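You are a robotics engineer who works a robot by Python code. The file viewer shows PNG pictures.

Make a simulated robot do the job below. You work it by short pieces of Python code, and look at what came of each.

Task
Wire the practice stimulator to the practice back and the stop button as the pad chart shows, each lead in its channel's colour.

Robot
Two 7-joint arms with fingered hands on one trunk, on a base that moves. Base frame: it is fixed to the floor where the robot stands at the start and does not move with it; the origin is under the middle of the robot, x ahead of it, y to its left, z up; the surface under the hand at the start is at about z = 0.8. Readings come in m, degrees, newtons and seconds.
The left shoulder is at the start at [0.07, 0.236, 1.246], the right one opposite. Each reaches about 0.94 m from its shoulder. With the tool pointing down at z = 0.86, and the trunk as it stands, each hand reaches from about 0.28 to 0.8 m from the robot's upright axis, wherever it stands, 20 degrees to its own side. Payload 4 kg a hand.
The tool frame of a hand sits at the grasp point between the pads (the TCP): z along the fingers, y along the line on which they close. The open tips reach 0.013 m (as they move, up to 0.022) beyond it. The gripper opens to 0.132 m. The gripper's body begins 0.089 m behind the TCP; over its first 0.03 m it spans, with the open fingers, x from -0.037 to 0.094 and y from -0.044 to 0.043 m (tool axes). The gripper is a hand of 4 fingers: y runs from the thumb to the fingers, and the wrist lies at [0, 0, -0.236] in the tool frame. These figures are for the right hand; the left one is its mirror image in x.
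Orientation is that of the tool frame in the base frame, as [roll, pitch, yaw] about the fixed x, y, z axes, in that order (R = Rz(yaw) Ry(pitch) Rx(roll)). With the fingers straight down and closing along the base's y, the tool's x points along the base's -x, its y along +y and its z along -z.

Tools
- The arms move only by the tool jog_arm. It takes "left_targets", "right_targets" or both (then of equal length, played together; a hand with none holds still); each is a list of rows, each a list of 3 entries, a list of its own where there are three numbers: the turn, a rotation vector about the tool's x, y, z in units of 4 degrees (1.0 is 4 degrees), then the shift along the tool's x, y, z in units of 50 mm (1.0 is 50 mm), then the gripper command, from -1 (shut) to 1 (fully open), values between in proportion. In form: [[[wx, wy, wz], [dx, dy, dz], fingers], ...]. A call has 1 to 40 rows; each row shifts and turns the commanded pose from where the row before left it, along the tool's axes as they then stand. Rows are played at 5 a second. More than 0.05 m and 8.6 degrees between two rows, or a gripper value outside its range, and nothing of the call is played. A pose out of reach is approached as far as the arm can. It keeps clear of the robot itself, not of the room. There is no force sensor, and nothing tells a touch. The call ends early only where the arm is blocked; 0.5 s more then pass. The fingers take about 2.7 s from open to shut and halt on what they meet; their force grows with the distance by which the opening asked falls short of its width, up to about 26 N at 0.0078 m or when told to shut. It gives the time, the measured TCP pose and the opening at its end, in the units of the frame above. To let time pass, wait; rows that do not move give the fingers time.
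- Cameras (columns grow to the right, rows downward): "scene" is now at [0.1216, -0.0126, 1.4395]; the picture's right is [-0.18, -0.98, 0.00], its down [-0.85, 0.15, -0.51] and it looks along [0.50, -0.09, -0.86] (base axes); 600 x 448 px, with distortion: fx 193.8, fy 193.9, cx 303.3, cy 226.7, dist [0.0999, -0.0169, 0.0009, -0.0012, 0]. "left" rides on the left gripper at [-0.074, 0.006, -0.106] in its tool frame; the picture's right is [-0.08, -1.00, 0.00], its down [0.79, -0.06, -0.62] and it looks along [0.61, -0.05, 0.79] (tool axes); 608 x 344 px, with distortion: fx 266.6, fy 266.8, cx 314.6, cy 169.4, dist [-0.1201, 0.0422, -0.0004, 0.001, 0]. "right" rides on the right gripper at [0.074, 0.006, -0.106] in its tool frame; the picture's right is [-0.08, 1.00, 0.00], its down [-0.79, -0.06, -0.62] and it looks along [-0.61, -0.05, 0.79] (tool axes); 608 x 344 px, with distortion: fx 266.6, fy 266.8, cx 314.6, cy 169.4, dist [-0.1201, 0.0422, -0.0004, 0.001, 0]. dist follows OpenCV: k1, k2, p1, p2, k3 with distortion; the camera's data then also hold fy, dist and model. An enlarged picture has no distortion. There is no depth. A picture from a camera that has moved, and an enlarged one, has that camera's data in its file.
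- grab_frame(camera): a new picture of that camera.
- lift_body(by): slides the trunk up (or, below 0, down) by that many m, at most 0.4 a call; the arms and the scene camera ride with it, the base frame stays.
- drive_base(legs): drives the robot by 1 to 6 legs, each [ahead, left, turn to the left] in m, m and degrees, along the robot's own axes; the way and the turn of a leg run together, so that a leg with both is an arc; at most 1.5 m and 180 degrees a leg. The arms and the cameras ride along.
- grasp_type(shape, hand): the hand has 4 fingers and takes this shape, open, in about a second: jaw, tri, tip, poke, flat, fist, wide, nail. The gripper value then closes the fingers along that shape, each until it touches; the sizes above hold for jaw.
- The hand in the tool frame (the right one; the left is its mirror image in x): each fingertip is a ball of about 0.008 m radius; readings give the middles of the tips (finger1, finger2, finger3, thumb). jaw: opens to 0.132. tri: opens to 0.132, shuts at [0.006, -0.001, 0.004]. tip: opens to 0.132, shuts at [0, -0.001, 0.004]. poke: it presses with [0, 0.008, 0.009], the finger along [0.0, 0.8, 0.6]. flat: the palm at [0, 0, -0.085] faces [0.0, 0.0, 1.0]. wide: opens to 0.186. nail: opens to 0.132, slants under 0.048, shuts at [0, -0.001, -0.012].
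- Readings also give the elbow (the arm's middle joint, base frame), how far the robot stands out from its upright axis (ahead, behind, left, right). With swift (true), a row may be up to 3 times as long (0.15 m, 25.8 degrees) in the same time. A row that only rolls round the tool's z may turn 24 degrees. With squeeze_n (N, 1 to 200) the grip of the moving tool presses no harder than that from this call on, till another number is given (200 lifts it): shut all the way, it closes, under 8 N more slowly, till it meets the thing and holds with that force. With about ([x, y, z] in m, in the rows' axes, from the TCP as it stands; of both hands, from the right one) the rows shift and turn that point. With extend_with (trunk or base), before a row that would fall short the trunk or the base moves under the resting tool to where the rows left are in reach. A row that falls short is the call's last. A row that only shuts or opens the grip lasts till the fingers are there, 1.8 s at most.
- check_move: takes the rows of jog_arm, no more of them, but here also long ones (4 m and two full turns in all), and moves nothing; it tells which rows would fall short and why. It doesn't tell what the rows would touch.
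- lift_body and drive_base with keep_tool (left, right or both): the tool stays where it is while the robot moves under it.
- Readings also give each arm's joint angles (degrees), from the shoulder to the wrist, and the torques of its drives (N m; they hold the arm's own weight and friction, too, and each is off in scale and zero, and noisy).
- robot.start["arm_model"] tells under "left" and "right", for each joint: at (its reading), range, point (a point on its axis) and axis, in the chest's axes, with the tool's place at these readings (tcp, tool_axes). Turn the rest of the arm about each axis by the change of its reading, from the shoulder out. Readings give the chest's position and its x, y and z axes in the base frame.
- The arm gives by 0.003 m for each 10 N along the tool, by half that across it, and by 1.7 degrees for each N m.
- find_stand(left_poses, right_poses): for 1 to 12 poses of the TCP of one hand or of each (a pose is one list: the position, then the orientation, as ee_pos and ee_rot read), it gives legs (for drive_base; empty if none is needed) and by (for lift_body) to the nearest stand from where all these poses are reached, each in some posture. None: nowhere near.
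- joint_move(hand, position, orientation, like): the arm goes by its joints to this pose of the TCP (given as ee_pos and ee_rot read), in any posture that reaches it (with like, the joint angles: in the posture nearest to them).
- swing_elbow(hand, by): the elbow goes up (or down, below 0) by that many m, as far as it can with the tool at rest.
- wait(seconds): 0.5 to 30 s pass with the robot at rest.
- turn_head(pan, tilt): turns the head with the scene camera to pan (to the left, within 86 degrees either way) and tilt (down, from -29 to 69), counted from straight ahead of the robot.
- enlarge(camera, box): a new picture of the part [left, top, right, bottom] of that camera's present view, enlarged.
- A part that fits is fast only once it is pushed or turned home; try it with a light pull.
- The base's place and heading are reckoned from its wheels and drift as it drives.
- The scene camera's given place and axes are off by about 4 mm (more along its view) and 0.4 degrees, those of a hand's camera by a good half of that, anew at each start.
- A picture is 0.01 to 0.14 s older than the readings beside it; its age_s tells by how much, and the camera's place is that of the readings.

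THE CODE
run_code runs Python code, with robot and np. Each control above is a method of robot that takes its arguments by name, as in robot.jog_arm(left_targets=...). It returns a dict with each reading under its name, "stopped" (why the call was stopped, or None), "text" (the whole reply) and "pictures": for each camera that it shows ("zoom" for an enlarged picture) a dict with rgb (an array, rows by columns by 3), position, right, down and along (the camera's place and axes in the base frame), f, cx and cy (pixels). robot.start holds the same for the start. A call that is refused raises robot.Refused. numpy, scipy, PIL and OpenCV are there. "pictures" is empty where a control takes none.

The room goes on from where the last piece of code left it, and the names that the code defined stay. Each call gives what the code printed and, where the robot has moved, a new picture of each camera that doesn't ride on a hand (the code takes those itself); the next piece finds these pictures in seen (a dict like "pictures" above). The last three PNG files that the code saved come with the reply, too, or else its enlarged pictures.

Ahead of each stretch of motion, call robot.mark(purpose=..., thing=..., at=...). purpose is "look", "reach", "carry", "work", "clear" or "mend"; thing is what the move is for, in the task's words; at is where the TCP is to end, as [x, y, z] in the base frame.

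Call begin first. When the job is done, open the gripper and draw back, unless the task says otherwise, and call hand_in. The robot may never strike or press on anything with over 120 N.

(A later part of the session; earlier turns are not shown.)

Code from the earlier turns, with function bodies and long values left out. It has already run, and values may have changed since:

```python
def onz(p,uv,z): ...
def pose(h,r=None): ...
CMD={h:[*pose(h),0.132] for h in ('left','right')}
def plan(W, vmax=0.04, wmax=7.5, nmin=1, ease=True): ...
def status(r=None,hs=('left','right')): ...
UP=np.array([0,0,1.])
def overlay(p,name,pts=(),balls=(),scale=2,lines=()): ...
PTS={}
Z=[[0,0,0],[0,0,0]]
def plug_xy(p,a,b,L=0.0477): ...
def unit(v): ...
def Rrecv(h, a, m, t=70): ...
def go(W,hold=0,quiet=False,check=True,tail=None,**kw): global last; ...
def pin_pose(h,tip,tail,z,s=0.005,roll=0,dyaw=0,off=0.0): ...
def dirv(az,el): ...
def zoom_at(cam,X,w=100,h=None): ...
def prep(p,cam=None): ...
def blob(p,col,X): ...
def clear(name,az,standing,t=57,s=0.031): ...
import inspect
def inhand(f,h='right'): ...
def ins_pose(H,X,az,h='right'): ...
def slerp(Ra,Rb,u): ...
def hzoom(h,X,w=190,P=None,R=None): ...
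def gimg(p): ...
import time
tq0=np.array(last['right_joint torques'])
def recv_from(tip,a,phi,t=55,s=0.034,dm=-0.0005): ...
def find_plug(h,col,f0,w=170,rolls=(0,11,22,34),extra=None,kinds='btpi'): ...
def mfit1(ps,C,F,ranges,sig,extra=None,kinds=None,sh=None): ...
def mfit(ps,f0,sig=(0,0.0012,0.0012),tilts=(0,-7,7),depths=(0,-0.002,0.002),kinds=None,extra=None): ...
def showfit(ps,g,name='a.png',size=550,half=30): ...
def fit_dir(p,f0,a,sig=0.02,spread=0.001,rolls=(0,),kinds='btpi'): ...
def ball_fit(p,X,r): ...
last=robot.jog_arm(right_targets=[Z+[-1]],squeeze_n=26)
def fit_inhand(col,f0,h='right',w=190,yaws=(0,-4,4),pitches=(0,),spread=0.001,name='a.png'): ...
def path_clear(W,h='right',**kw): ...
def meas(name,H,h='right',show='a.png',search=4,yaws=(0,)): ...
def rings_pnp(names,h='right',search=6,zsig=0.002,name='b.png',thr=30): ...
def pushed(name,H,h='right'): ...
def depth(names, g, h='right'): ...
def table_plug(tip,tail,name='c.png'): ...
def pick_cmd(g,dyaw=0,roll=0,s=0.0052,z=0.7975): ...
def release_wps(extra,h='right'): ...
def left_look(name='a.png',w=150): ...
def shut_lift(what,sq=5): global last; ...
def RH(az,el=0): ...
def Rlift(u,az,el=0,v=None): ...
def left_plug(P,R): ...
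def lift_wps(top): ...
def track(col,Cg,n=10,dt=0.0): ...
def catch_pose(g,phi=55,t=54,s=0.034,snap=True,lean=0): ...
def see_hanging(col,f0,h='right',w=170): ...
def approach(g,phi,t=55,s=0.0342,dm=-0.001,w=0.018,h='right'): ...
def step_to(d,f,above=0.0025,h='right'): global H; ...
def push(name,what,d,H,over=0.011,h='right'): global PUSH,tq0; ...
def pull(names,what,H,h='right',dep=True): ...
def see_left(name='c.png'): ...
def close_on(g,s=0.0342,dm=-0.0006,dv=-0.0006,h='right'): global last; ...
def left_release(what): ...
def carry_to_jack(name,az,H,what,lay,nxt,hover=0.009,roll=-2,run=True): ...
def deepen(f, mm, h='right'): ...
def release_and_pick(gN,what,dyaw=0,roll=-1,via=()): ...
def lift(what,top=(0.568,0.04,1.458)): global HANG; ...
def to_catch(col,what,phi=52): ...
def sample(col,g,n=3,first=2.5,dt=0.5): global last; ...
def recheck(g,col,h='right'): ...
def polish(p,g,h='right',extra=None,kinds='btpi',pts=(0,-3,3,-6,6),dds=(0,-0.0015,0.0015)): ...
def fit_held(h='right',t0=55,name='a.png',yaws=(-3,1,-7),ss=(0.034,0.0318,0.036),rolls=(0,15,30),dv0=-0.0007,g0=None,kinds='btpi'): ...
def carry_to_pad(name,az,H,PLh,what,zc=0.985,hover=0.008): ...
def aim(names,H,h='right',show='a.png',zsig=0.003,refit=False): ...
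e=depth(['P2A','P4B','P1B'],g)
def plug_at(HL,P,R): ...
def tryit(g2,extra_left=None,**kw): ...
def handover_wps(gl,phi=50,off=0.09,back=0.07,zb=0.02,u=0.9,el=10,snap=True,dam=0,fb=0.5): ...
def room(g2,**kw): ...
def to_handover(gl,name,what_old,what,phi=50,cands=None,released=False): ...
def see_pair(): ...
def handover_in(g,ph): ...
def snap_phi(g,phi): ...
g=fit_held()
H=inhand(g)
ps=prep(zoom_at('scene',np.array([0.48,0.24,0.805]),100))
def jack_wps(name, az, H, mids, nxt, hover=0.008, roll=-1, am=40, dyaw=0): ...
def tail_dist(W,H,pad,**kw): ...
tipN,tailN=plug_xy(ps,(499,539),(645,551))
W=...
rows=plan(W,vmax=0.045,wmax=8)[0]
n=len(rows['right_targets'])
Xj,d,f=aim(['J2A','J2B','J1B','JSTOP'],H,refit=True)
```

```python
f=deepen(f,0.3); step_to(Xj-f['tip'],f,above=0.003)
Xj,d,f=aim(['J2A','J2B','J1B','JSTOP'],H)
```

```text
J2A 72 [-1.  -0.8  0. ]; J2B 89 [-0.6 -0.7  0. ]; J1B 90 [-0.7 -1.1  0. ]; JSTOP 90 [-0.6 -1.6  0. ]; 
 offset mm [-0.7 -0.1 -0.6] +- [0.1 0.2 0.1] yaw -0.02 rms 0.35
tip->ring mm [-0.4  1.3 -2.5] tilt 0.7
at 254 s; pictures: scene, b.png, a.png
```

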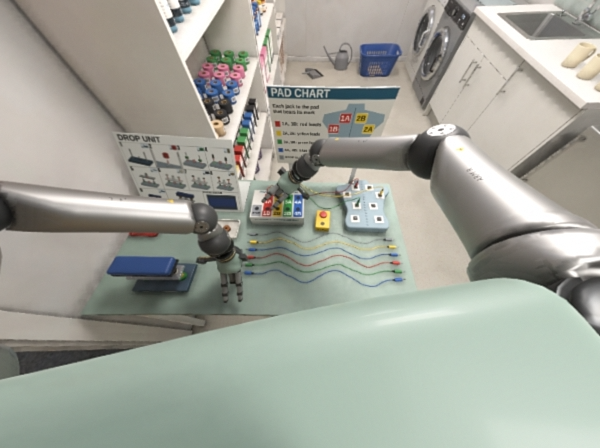

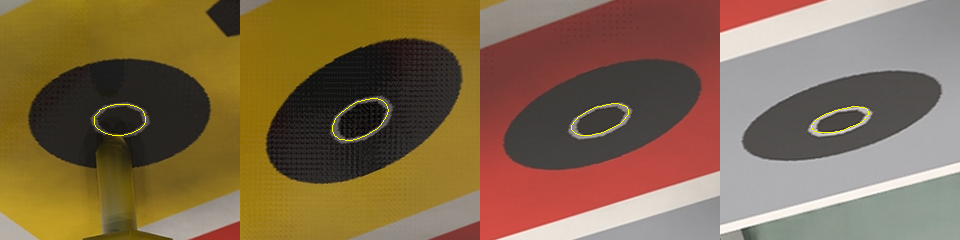

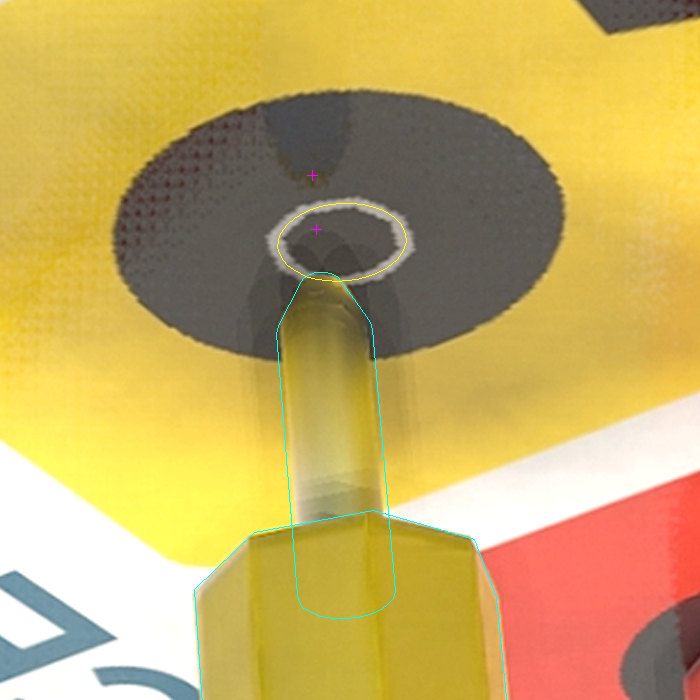

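```python
NB=['J2A','J2B','J1B','JSTOP']
g=push('J2A','yellow plug into jack 2A',d,H,over=0.012)
e=depth(NB,g)
if abs(e[2])<0.0008:
    g=pull(NB,'yellow plug in jack 2A',H)
    gN=table_plug(tipN,tailN)
```

```text
t: 255.8
left_ee_pos: [0.4465, 0.2609, 0.8354]
left_ee_rot: [179.0, -0.2, -87.0]
left_grip_width: 0.0086
left_shape: nail
left_fingertips: [[-0.0225, 0.1017, -0.0118], [-0.0002, 0.0125, -0.0115], [0.0229, 0.101, -0.0119], [0.0001, -0.0145, -0.0134]]
left_joint angles: [85.8, 34.1, -125.9, 112.2, -55.2, -16.0, -25.6]
left_joint torques: [15.86, -1.26, 6.47, 2.18, -0.12, 0.07, -0.14]
left_elbow: [0.373, 0.4805, 1.313]
right_ee_pos: [0.7772, 0.1501, 0.884]
right_ee_rot: [178.3, 35.4, -116.2]
right_grip_width: 0.0096
right_shape: tip
right_fingertips: [[0.0232, 0.0779, 0.0028], [0.0001, 0.0111, 0.004], [-0.0224, 0.0775, 0.0038], [-0.0006, -0.0124, 0.0017]]
right_joint angles: [76.0, 19.6, -107.0, 66.6, -29.6, 0.2, -4.6]
right_joint torques: [13.01, -1.2, 0.6, -0.54, -1.6, -0.01, 0.14]
right_elbow: [0.56, -0.2287, 1.2612]
right joints allow a turn about the tool's z of: [270.0, -190.0]
trunk travel left (down, up): [-0.831, 0.109]
robot x, y, heading: [0.1025, -0.0034, 12.4]
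stands out: [0.733, 0.288, 0.489, 0.405]
chest position: [0.1053, 0.0017, 1.3513]
chest axes: [[0.9759, 0.2183, -0.0022], [-0.2183, 0.9759, -0.0002], [0.0021, 0.0007, 1.0]]
head pan, tilt: [-10.2, 59.2]
Traceback (most recent call last):
  File "code165", line 2, in <module>
    g=push('J2A','yellow plug into jack 2A',d,H,over=0.012)
  File "code133", line 6, in push
    go({h:w},vmax=0.004,ease=False,quiet=True); PUSH=(P0,Rc,m); return pushed(name,H,h)
    ~~^^^^^^^^^^^^^^^^^^^^^^^^^^^^^^^^^^^^^^^^
  File "code43", line 17, in go
    if np.linalg.norm(pose(h)[0]-CMD[h][0])>0.012: print(last['text']); raise RuntimeError('fell short')
                                                                        ^^^^^^^^^^^^^^^^^^^^^^^^^^^^^^^^
RuntimeError: fell short
at 256 s; pictures: scene
```

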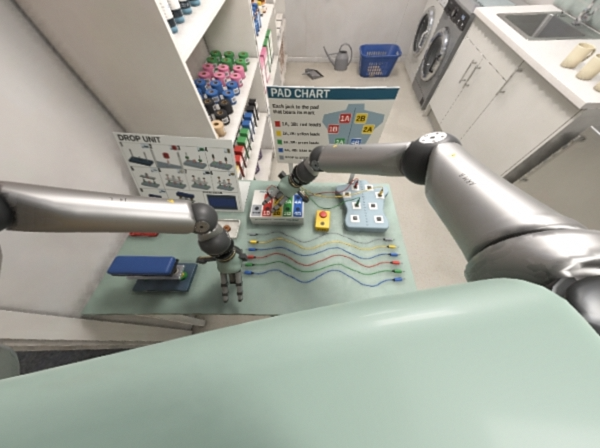

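```python
src=inspect.getsource(go).replace("def go(W,hold=0,","def go(W,tol=0.012,hold=0,").replace(">0.012:",">tol:"); exec(src)
def push(name,what,d,H,over=0.0115,h='right'):
    global tq0,PUSH
    Pc,Rc,_=CMD[h]; m=-unit(np.r_[Rc[:2,0],0]); tq0=np.array(last[h+'_joint torques']); P0=Pc+d
    w=[(P0+UP*min(0.001,-d[2]),Rc,0),(P0-UP*0.005,Rc,0),(P0-UP*(0.014+over)-m*0.002,Rc,0)]
    robot.mark(purpose='work',thing=what,at=(P0-UP*0.014).tolist()); PUSH=(P0,Rc,m)
    go({h:w},vmax=0.004,ease=False,quiet=True,tol=0.03); return pushed(name,H,h)
Pc,Rc,_=CMD['right']; m=-unit(np.r_[Rc[:2,0],0]); PUSH=(Pc+UP*0.026+m*0.0025,Rc,m)
g=pushed('J2A',H); e=depth(NB,g)
```

```text
t 255.8 err [ 4.   2.8 11.4] force [ -0.7  -0.4 -14.3] w 0.0096
77 b63/79 t36/36 p0/0 i33/39  [ 0.01  -0.017 -1.   ] {'s': 32.2, 'dm': 1.6, 'dv': -0.9, 't': 53.9, 'yaw': -2.3}
J2B 84 [-0.1  2.9  0. ]; J1B 90 [-0.2  3.6  0. ]; JSTOP 90 [-0.3  4.2  0. ]; 
 offset mm [-0.   1.4  1. ] +- [0.1 0.5 0.3] yaw 0.1 rms 0.18
body face above the jack top, mm [-0.4 -0.8  0.2]
at 256 s; pictures: a.png, b.png
```

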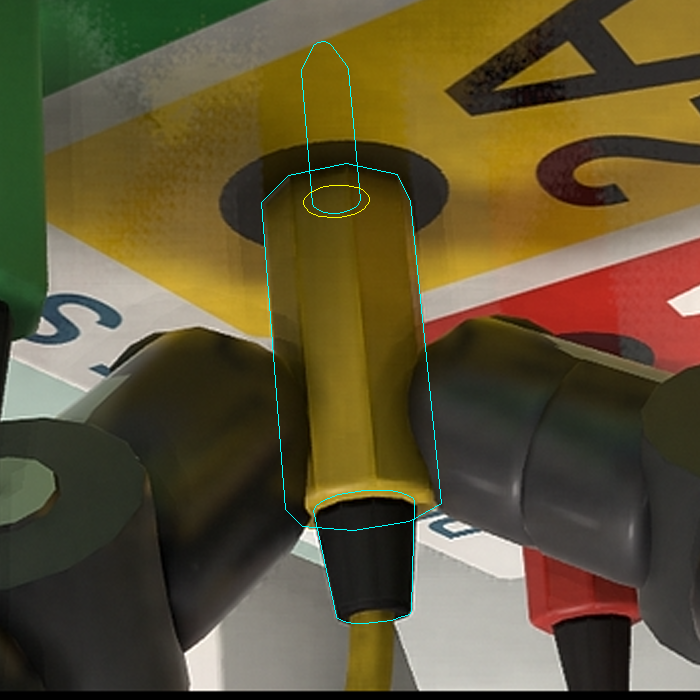

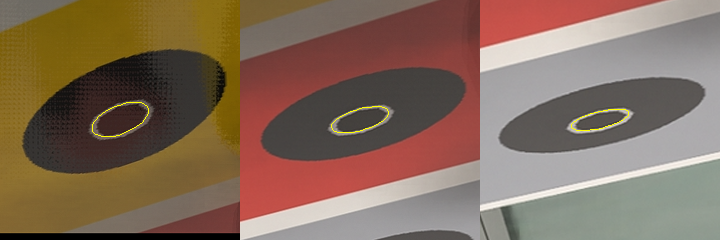

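```python
g=pull(NB,'yellow plug in jack 2A',H)
gN=table_plug(tipN,tailN)
```

```text
t 256.8 err [ 2.8 -1.  -2.6] force [-1.5  0.2  2.6] w 0.0094
76 b63/74 t35/35 p0/0 i30/40  [ 0.014 -0.007 -1.   ] {'s': 33.4, 'dm': 1.5, 'dv': -0.6, 't': 55.0, 'yaw': -2.5}
J2B 90 [ 0.3 -0.2  0. ]; J1B 90 [ 0.3 -0.5  0. ]; JSTOP 90 [ 0.3 -0.9  0. ]; 
 offset mm [ 0.3  0.5 -0.5] +- [0.1 0.5 0.3] yaw -0.02 rms 0.08
body face above the jack top, mm [-0.4 -1.4  0.4]
table plug 84 b68/78 t19/19 p27/41 i33/34  tip [0.4504 0.2634 0.8074] a [0.058 0.998 0.019]
at 257 s; pictures: scene, a.png, b.png, c.png
```

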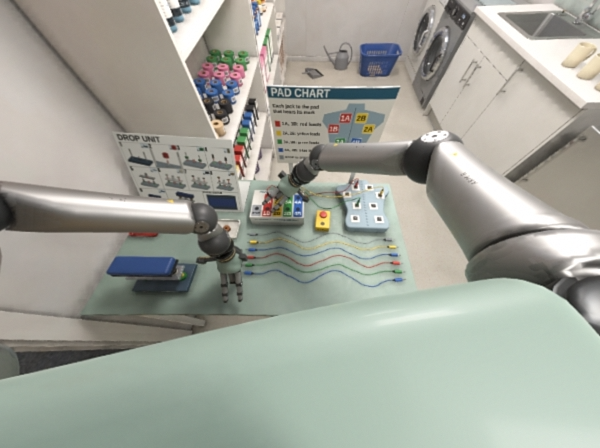

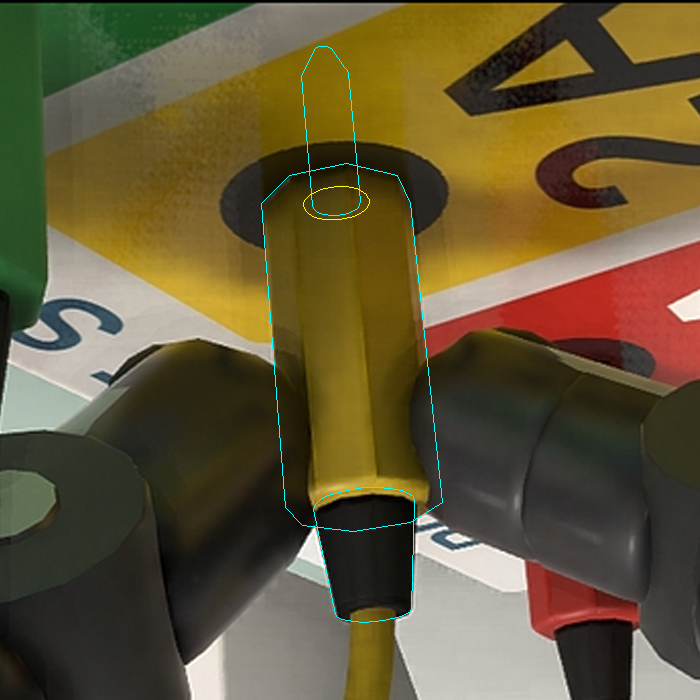

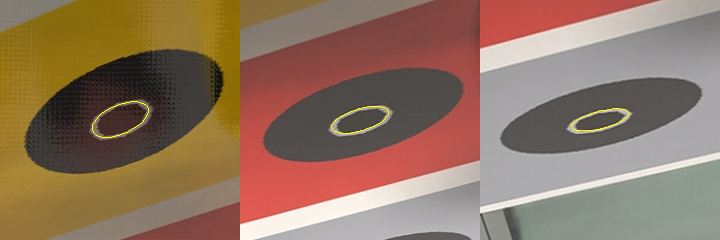

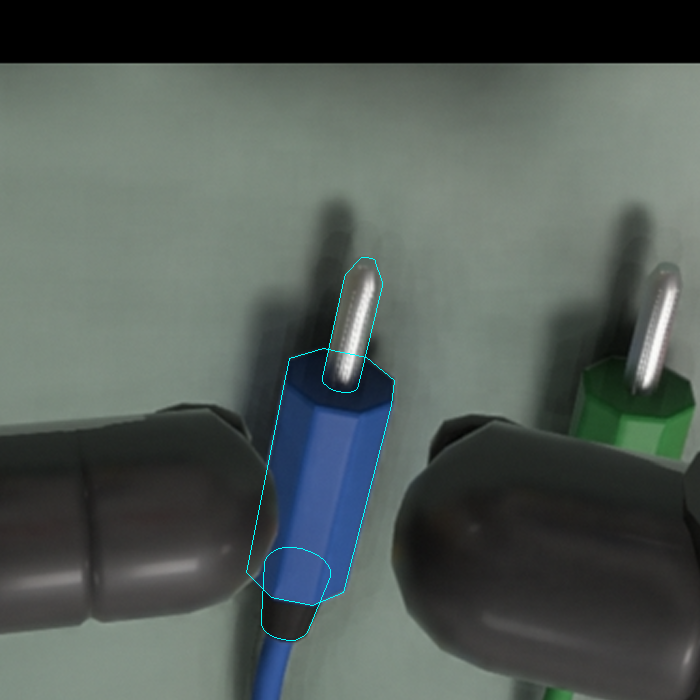

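```python
release_and_pick(gN,'yellow plug in jack 2A',dyaw=7,via=[(0.71,0.085,0.965)])
overlay(zoom_at('scene',np.array([0.78,0.0,0.85]),170),'c.png')
```

```text
t 259.9 stopped None chest [0.1056, 0.0011, 1.3494]
left [0.4503 0.2577 0.7996] err mm [-1.7  2.4  2.1] deg [-0.1 -0.  -0.1] w 0.0087 q [79.5, 33.4, -123.5, 106.7, -54.2, -18.2, -29.2]
    tips [[-22.5, 101.7, -11.8], [-0.2, 12.5, -11.5], [22.9, 101.0, -11.9], [0.3, -12.9, -13.9]] tq [15.43, -1.08, 6.36, 1.97, 0.33, 0.04, -0.21]
at 260 s; pictures: scene, a.png, c.png
```

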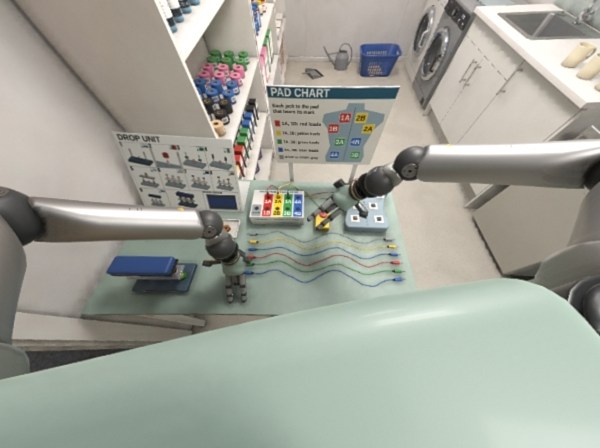

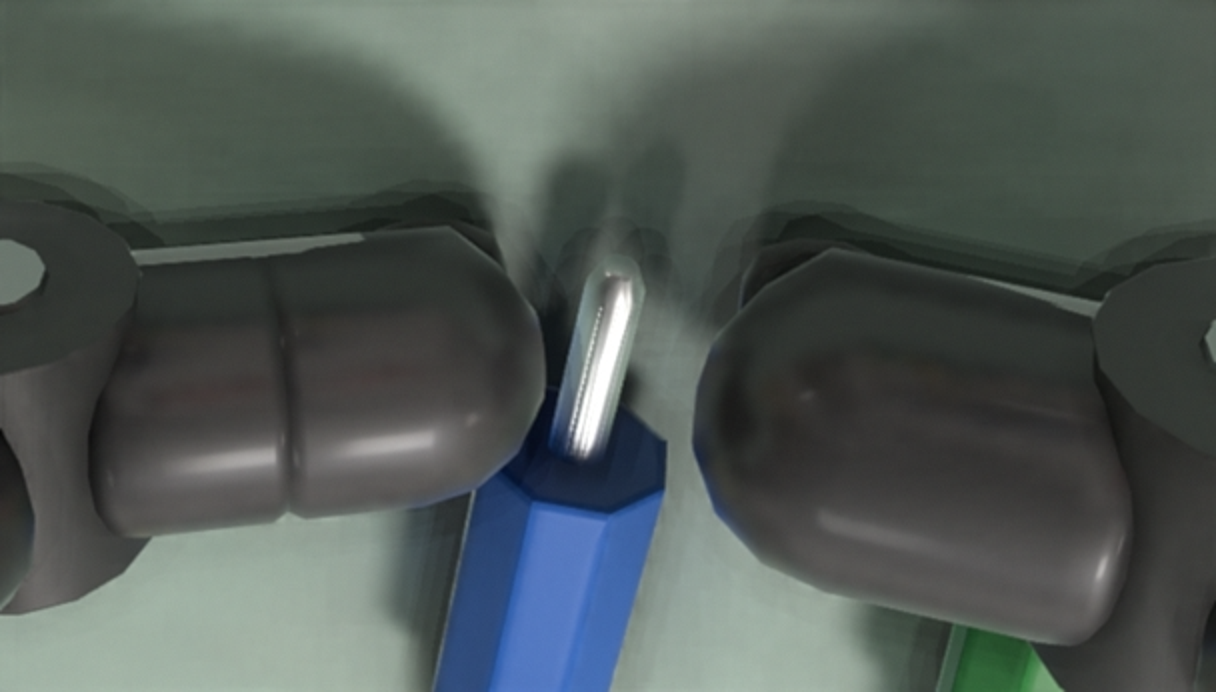

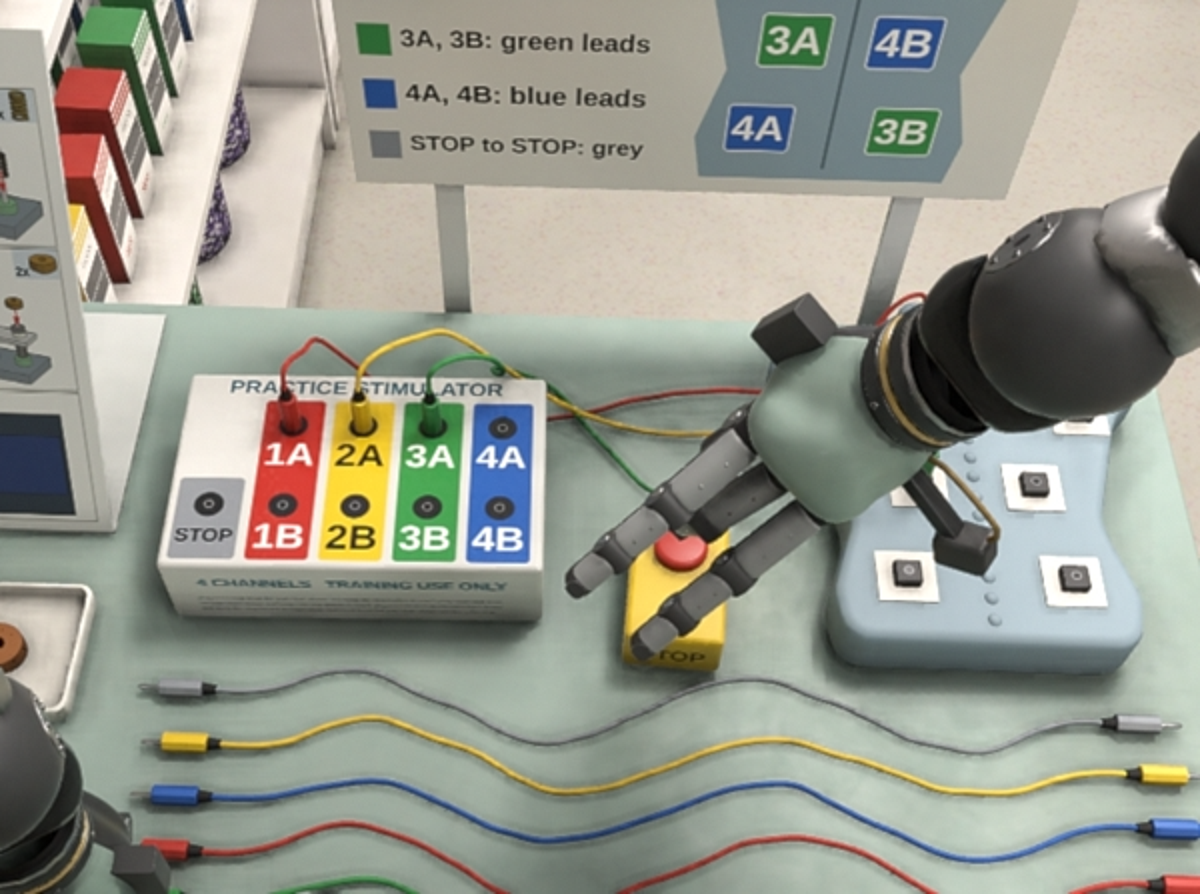

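```python
def shut_lift(what,sq=5):
    global last
    Pl,Rl,_=CMD['left']
    robot.mark(purpose='reach',thing=what,at=Pl.tolist())
    last=robot.jog_arm(left_targets=[Z+[-1]],squeeze_n=sq); CMD['left'][2]=0
    robot.mark(purpose='carry',thing=what,at=(Pl+UP*0.032).tolist())
    go({'left':[(Pl+UP*0.032,Rl,0)]},vmax=0.008,ease=False,quiet=True); left_look('a.png',w=190)
shut_lift('blue lead for 4B')
```

```text
at 263 s; pictures: scene, a.png
```

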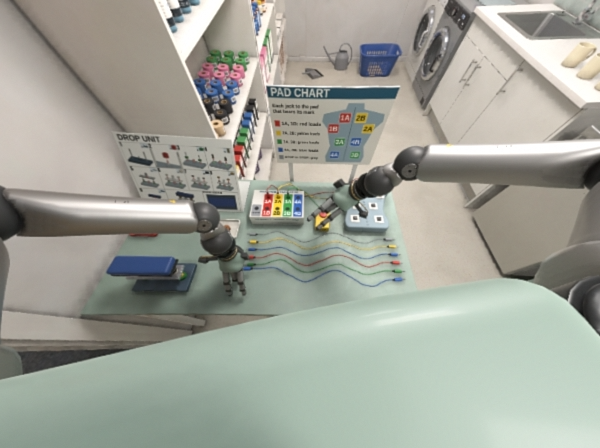

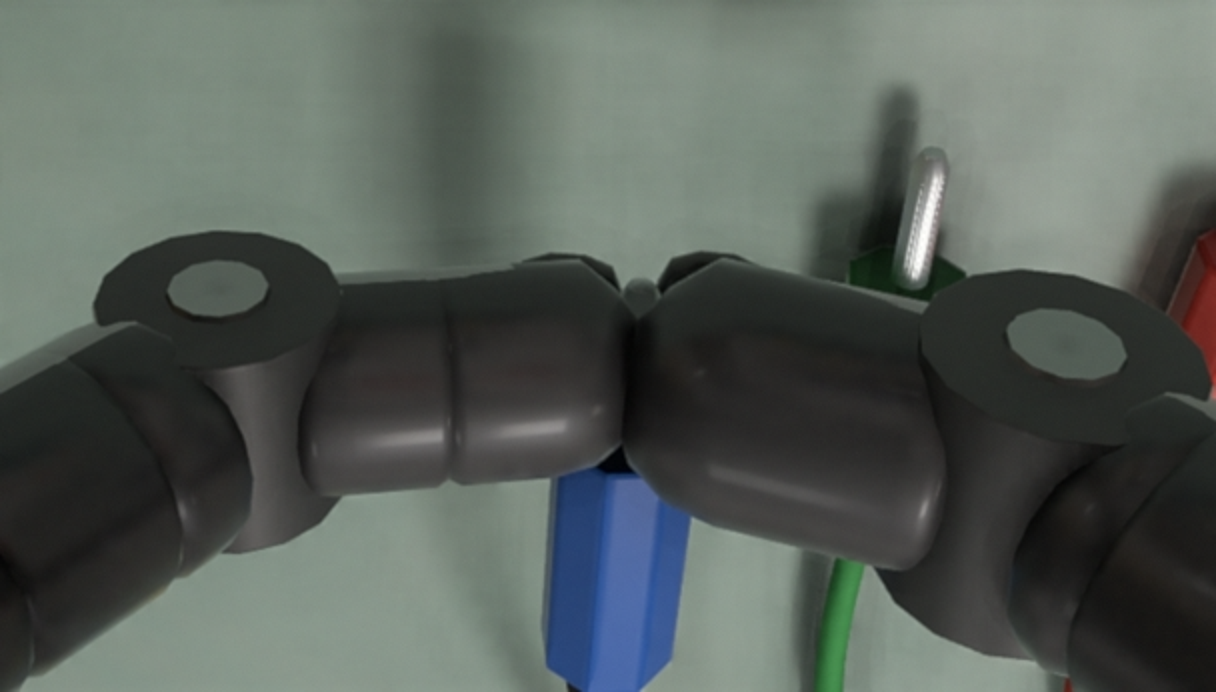

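```python
def to_catch(col,what,phi=50,wait=3.0):
    global last
    f0=dict(C=HANG.copy(),a=-UP,tip=HANG-UP*0.02675)
    last=robot.wait(seconds=wait)
    Pr,Rr,m_=recv_from(f0['tip'],-UP,phi,54.5); Ppre=Pr-m_*0.036
    W={'right':[(np.array([Pr[0]+0.04,Pr[1]-0.11,0.925]),slerp(CMD['right'][1],Rr,0.6),0.026),(Ppre-m_*0.025+UP*0.012,Rr,0.026),(Ppre,Rr,0.026)]}
    robot.mark(purpose='reach',thing=what,at=Pr.tolist()); go(W,vmax=0.03,quiet=True)
    for i in range(3):
        p=hzoom('right',HANG,170); b=blob(p,col,HANG); print(None if b is None else b.round(1),end=' '); time.sleep(0.6)
    return see_hanging(col,f0)
ps=lift('blue lead for 4B'); HANG=HANG+[0.002,0.003,-0.003]
g=to_catch('blue','blue lead, plug for pad 4B')
```

```text
t 269.2 [156.1, 19.5, -93.9, 122.6, -66.3, 3.1, -87.2]
[67.8 70.6] None [177.1  70.4] blobs [0.5321 0.032  0.8394] [np.float64(9.575065345118962e-06), np.float64(9.575065344948742e-06)]
106 ['125/146', '40/43'] [[-0.0, -0.0], [-0.1, -0.1]] tip [0.5343 0.0309 0.814 ] a [ 0.007 -0.041 -0.999] {'s': 35.1, 'dm': -22.5, 'dv': 15.5, 't': 53.1, 'yaw': -2.1}
at 278 s; pictures: scene, b.png, a.png
```

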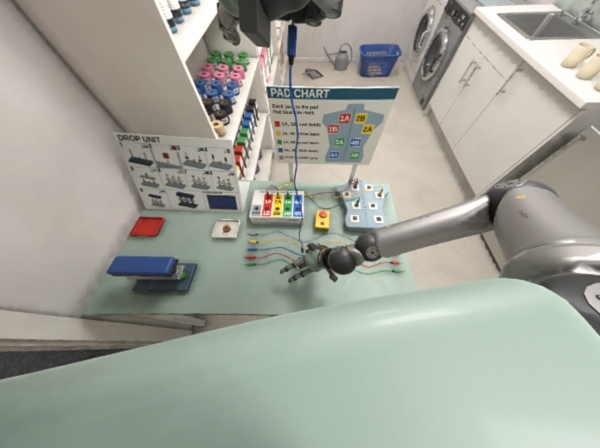

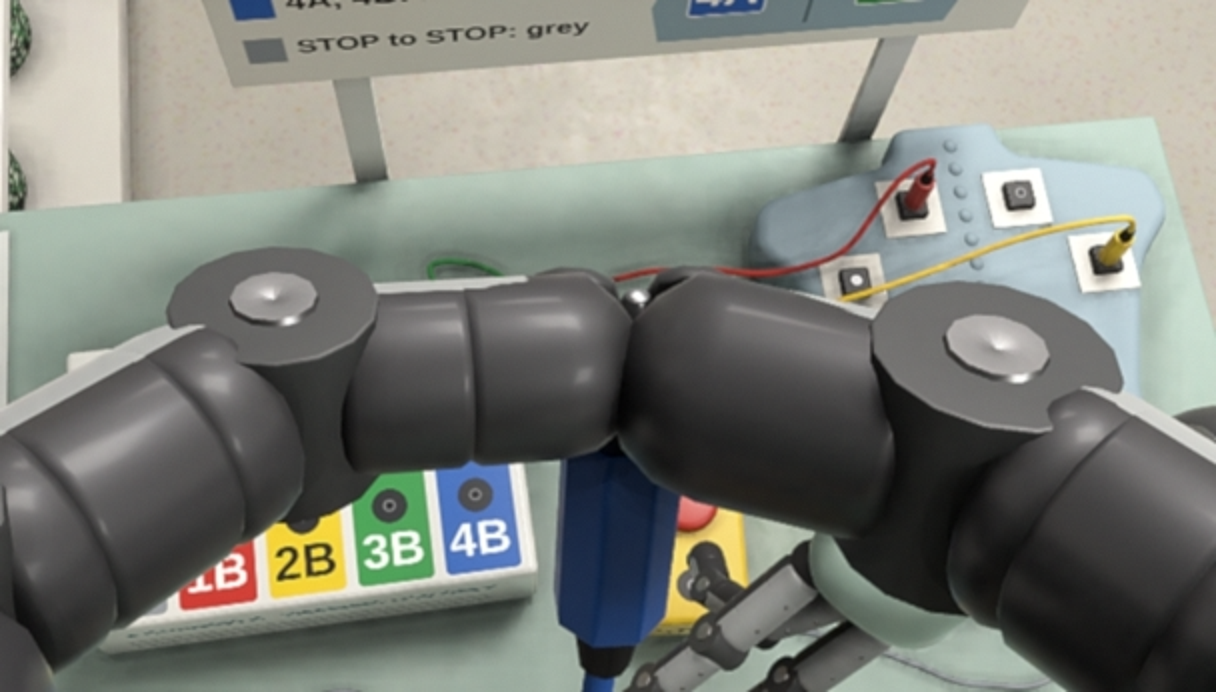

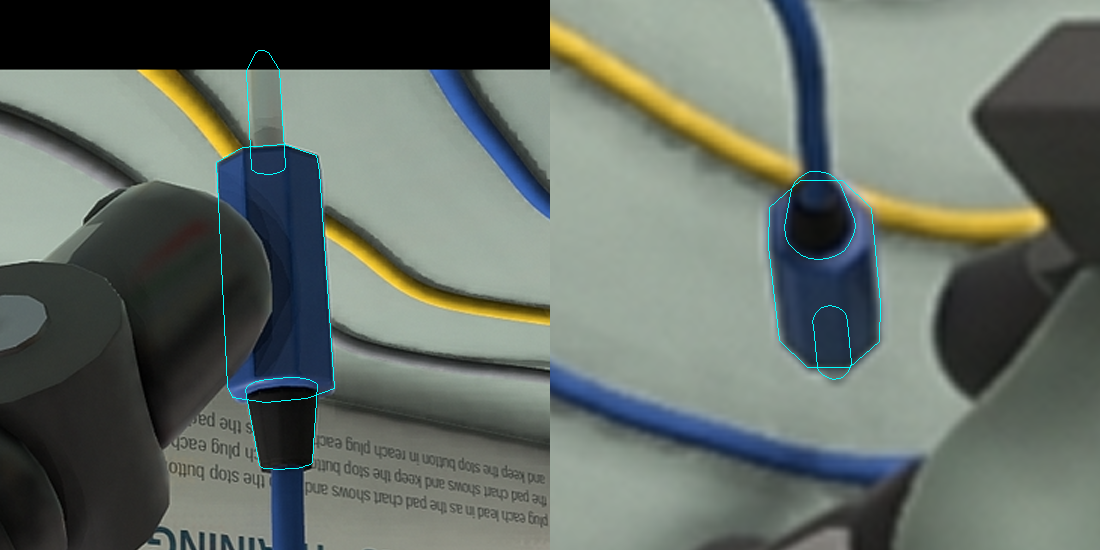

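```python
for i in range(4):
    last=robot.wait(seconds=0.5); s=prep(zoom_at('scene',g['C'],100)); b=blob(s,'blue',g['C']); print(last['t'],((onz(s,b,g['C'][2])-g['C'])*1000).round(1))
overlay(s,'a.png')
```

```text
279.9 [-6.6  7.1  0. ]
280.4 [-7.1  7.7  0. ]
281.0 [-6.9  7.7  0. ]
281.5 [-6.8  7.6  0. ]
at 281 s; pictures: scene, a.png
```

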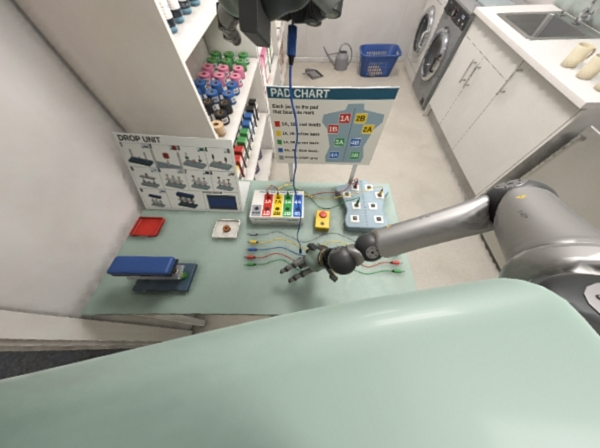

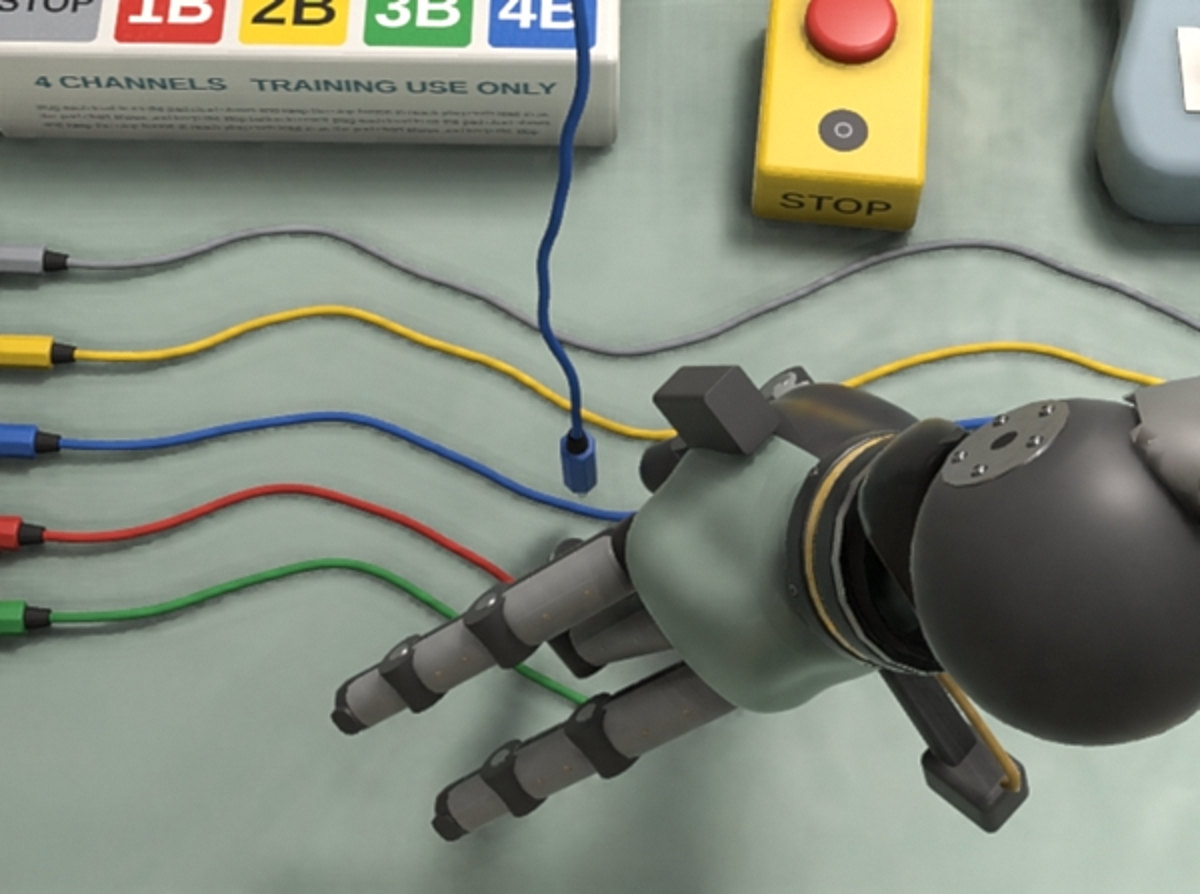

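```python
g=see_hanging('blue',dict(C=g['C']+[-0.0068,0.0076,0],a=g['a']))
approach(g,50,dm=-0.0025)
g1=recheck(g,'blue')
```

```text
blobs [0.528  0.0391 0.8407] [np.float64(0.0008365222721049002), np.float64(0.0008365222721047853)]
155 ['174/221', '42/42'] [[0.0, -0.0], [-0.3, -0.6]] tip [0.5293 0.0389 0.8145] a [-0.008 -0.025 -1.   ] {'s': 34.4, 'dm': -25.4, 'dv': 7.1, 't': 53.3, 'yaw': -0.8}
phi 46.8
100 b74/90 t34/34 p28/54 i17/32  moved [ 5.4  2.6 -0.1] {'s': 35.2, 'dm': -7.9, 'dv': 1.1, 't': 54.3, 'yaw': -0.1}
at 283 s; pictures: scene, a.png, b.png
```

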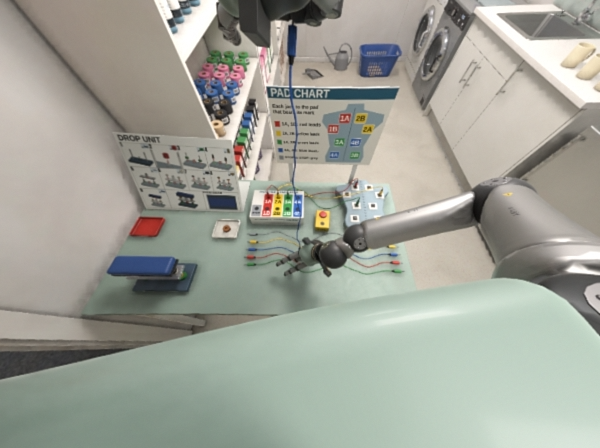

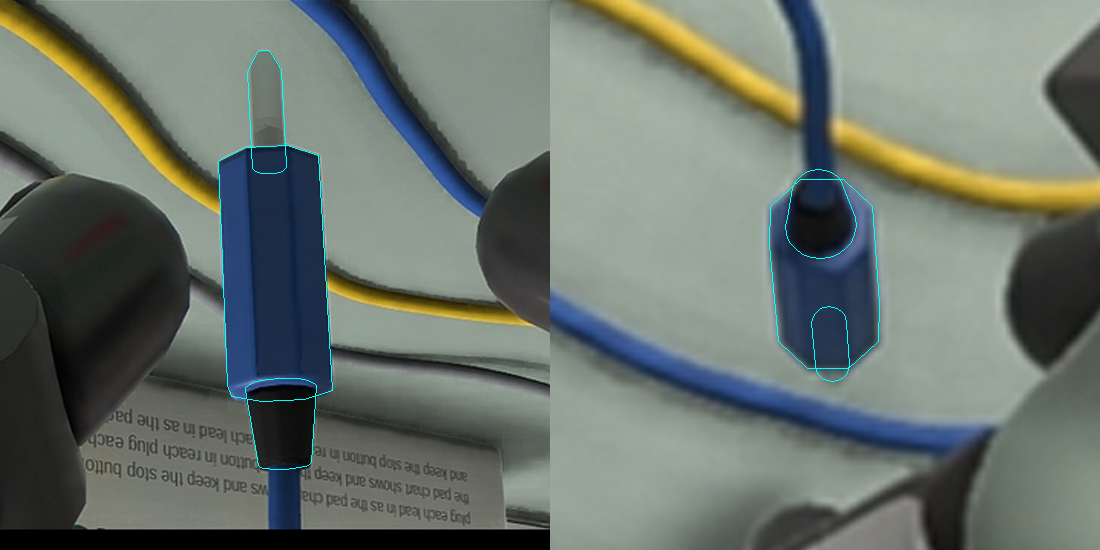

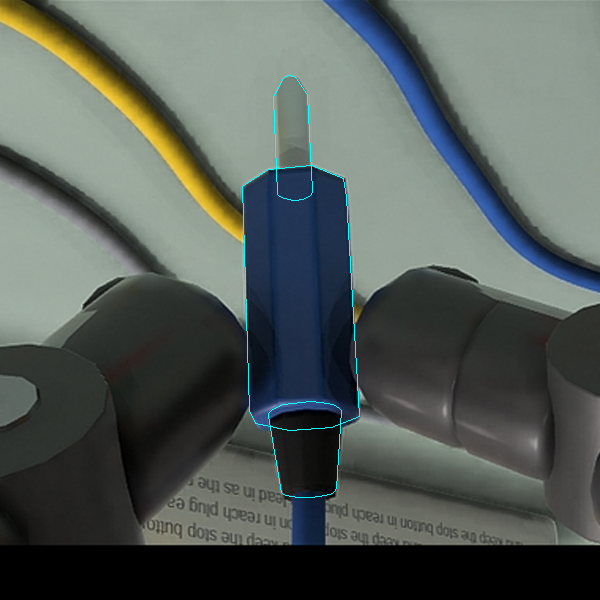

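```python
status(hs=['right']); g1=recheck(g1,'blue'); overlay(zoom_at('scene',g1['C']+UP*0.05,100),'a.png')
```

```text
t 282.5 stopped None chest [0.1042, 0.0002, 1.3518]
right [0.5266 0.0361 0.8534] err mm [ 2.   0.4 -0.7] deg [ 0.3 -0.2 -0.3] w 0.0164 q [60.5, 42.7, -110.4, 121.4, -18.1, -54.0, 4.9]
    tips [[23.4, 101.3, -11.1], [0.0, 12.0, 3.4], [-23.3, 100.0, -9.6], [0.0, -16.6, 1.7]] tq [13.86, 0.71, 4.4, 3.15, 1.11, 0.03, 0.23]
119 b96/100 t35/36 p21/54 i14/21  moved [-2.5  1.   0.4] {'s': 34.8, 'dm': -6.9, 'dv': -1.2, 't': 54.4, 'yaw': 0.5}
at 283 s; pictures: b.png, a.png
```

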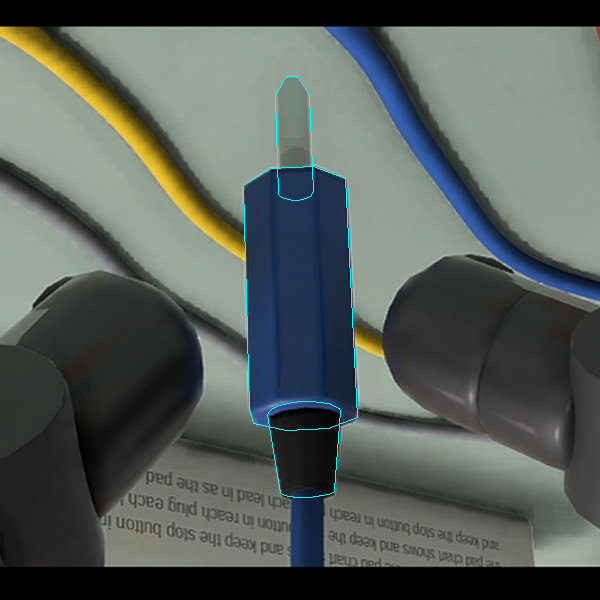

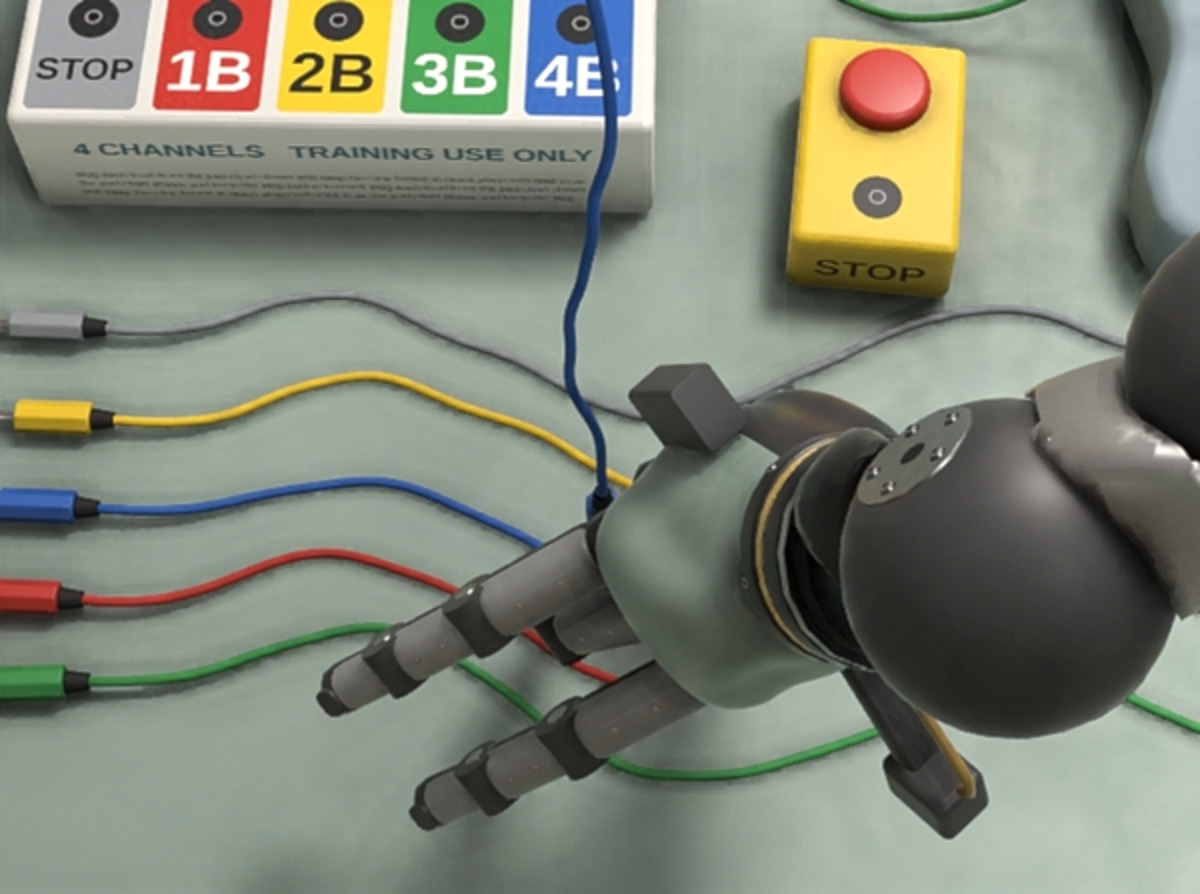

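```python
def approach(g,phi,t=55,s=0.0342,dm=-0.002,h='right'):
    ph=snap_phi(g,phi); Pr,Rr,m_=recv_from(g['tip'],g['a'],ph,t,s,dm); P,R=pose(h); Pc,Rc,w=CMD[h]
    Pr=Pr+(Pc-P)-Rr[:,1]*0.0005; Rr=(Rc@R.T)@Rr; print('phi',round(ph,1))
    go({h:[(Pr-m_*0.016,Rr,w),(Pr,Rr,w)]},vmax=0.012,quiet=True)
last=robot.wait(seconds=1.0); g2=recheck(g1,'blue')
if np.linalg.norm(g2['C']-g1['C'])>0.0015:
    g1=g2; last=robot.wait(seconds=1.0); g2=recheck(g1,'blue')
assert np.linalg.norm(g2['C']-g1['C'])<0.0018
close_on(g2,dm=-0.0008); g=fit_held(); H=inhand(g)
```

```text
120 b96/100 t34/36 p21/54 i14/30  moved [-0.6  0.5 -0.2] {'s': 34.9, 'dm': -7.1, 'dv': -2.1, 't': 54.5, 'yaw': 0.5}
shift [ 3.3  5.6 -0.9]
t 285.8 w 0.0091
[(97, np.float64(54.7)), (97, np.float64(54.7)), (97, np.float64(54.7)), (97, np.float64(54.7))] b73/82 t36/36 p23/53 i17/22  {'s': 31.9, 'dm': 1.2, 'dv': -1.0, 't': 54.7, 'yaw': -3.1}
at 286 s; pictures: scene, b.png, a.png
```

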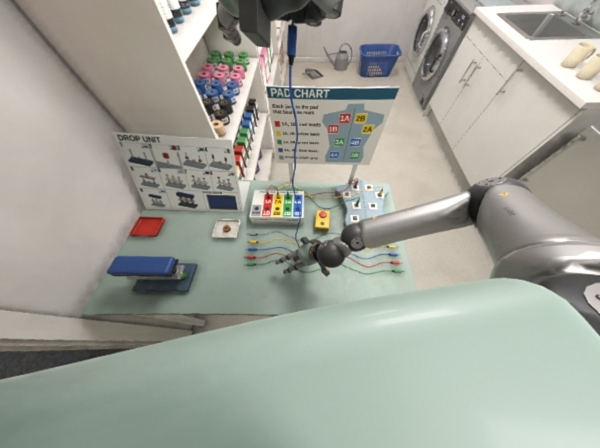

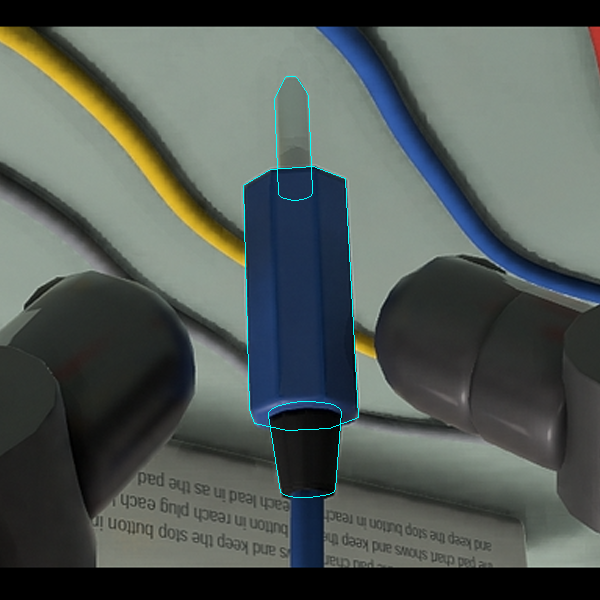

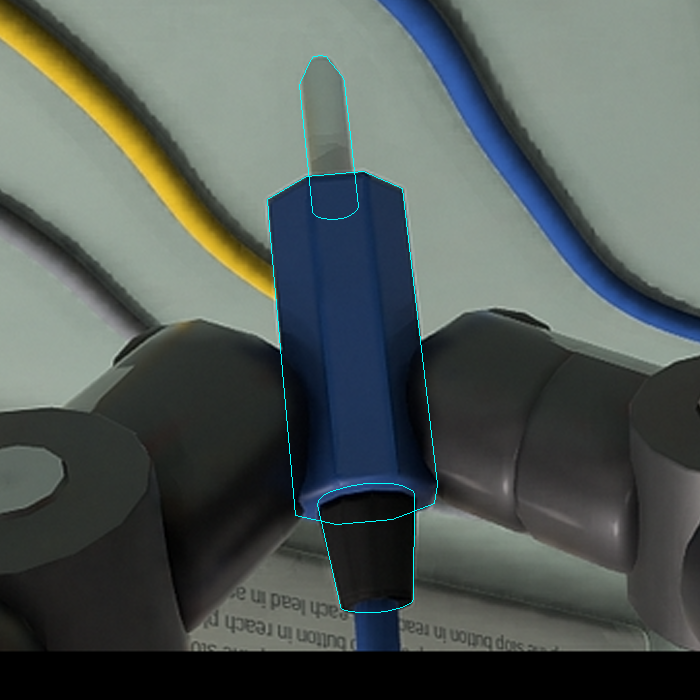

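```python
print(np.round(clear('P4B',50,['P1A','P3A','P2A'],t=55,s=0.032)))
carry_to_pad('P4B',50,H,[0.65,0.04,1.20],'blue lead, plug for pad 4B',zc=0.975)
NB=['P4B','P2B','P4A','P1B']
Xj,d,f=aim(NB,H,refit=True)
overlay(robot.grab_frame(camera='right')['pictures']['right'],'c.png')
```

```text
[32. 34. 69.]
max x 0.761 min z 0.848 hands gap 195 rows 17
t 290.3 q [69.2, 72.9, -101.4, 91.1, -24.4, 3.1, -10.0] [129.3, 4.6, -116.7, 125.3, -56.3, -37.9, -82.3]
P4B 90 [-0.2 -1.5  0. ]; P2B 59 [-1.8 -2.5  0. ]; P4A 90 [-0.1 -1.6  0. ]; P1B 20 [-7.5 -3.2  0. ]; 
 offset mm [-0.1 -1.4 -0.2] +- [0.3 0.2 0.3] yaw -0.16 rms 0.62
[(97, np.float64(54.0)), (97, np.float64(54.0)), (97, np.float64(54.0)), (97, np.float64(54.0))] b69/77 t36/36 p22/50 i22/26  {'s': 32.0, 'dm': 0.8, 'dv': -1.0, 't': 54.0, 'yaw': -3.6}
tip->ring mm [-1.1  0.6 -4.7] tilt 0.5
at 291 s; pictures: scene, b.png, a.png, c.png
```

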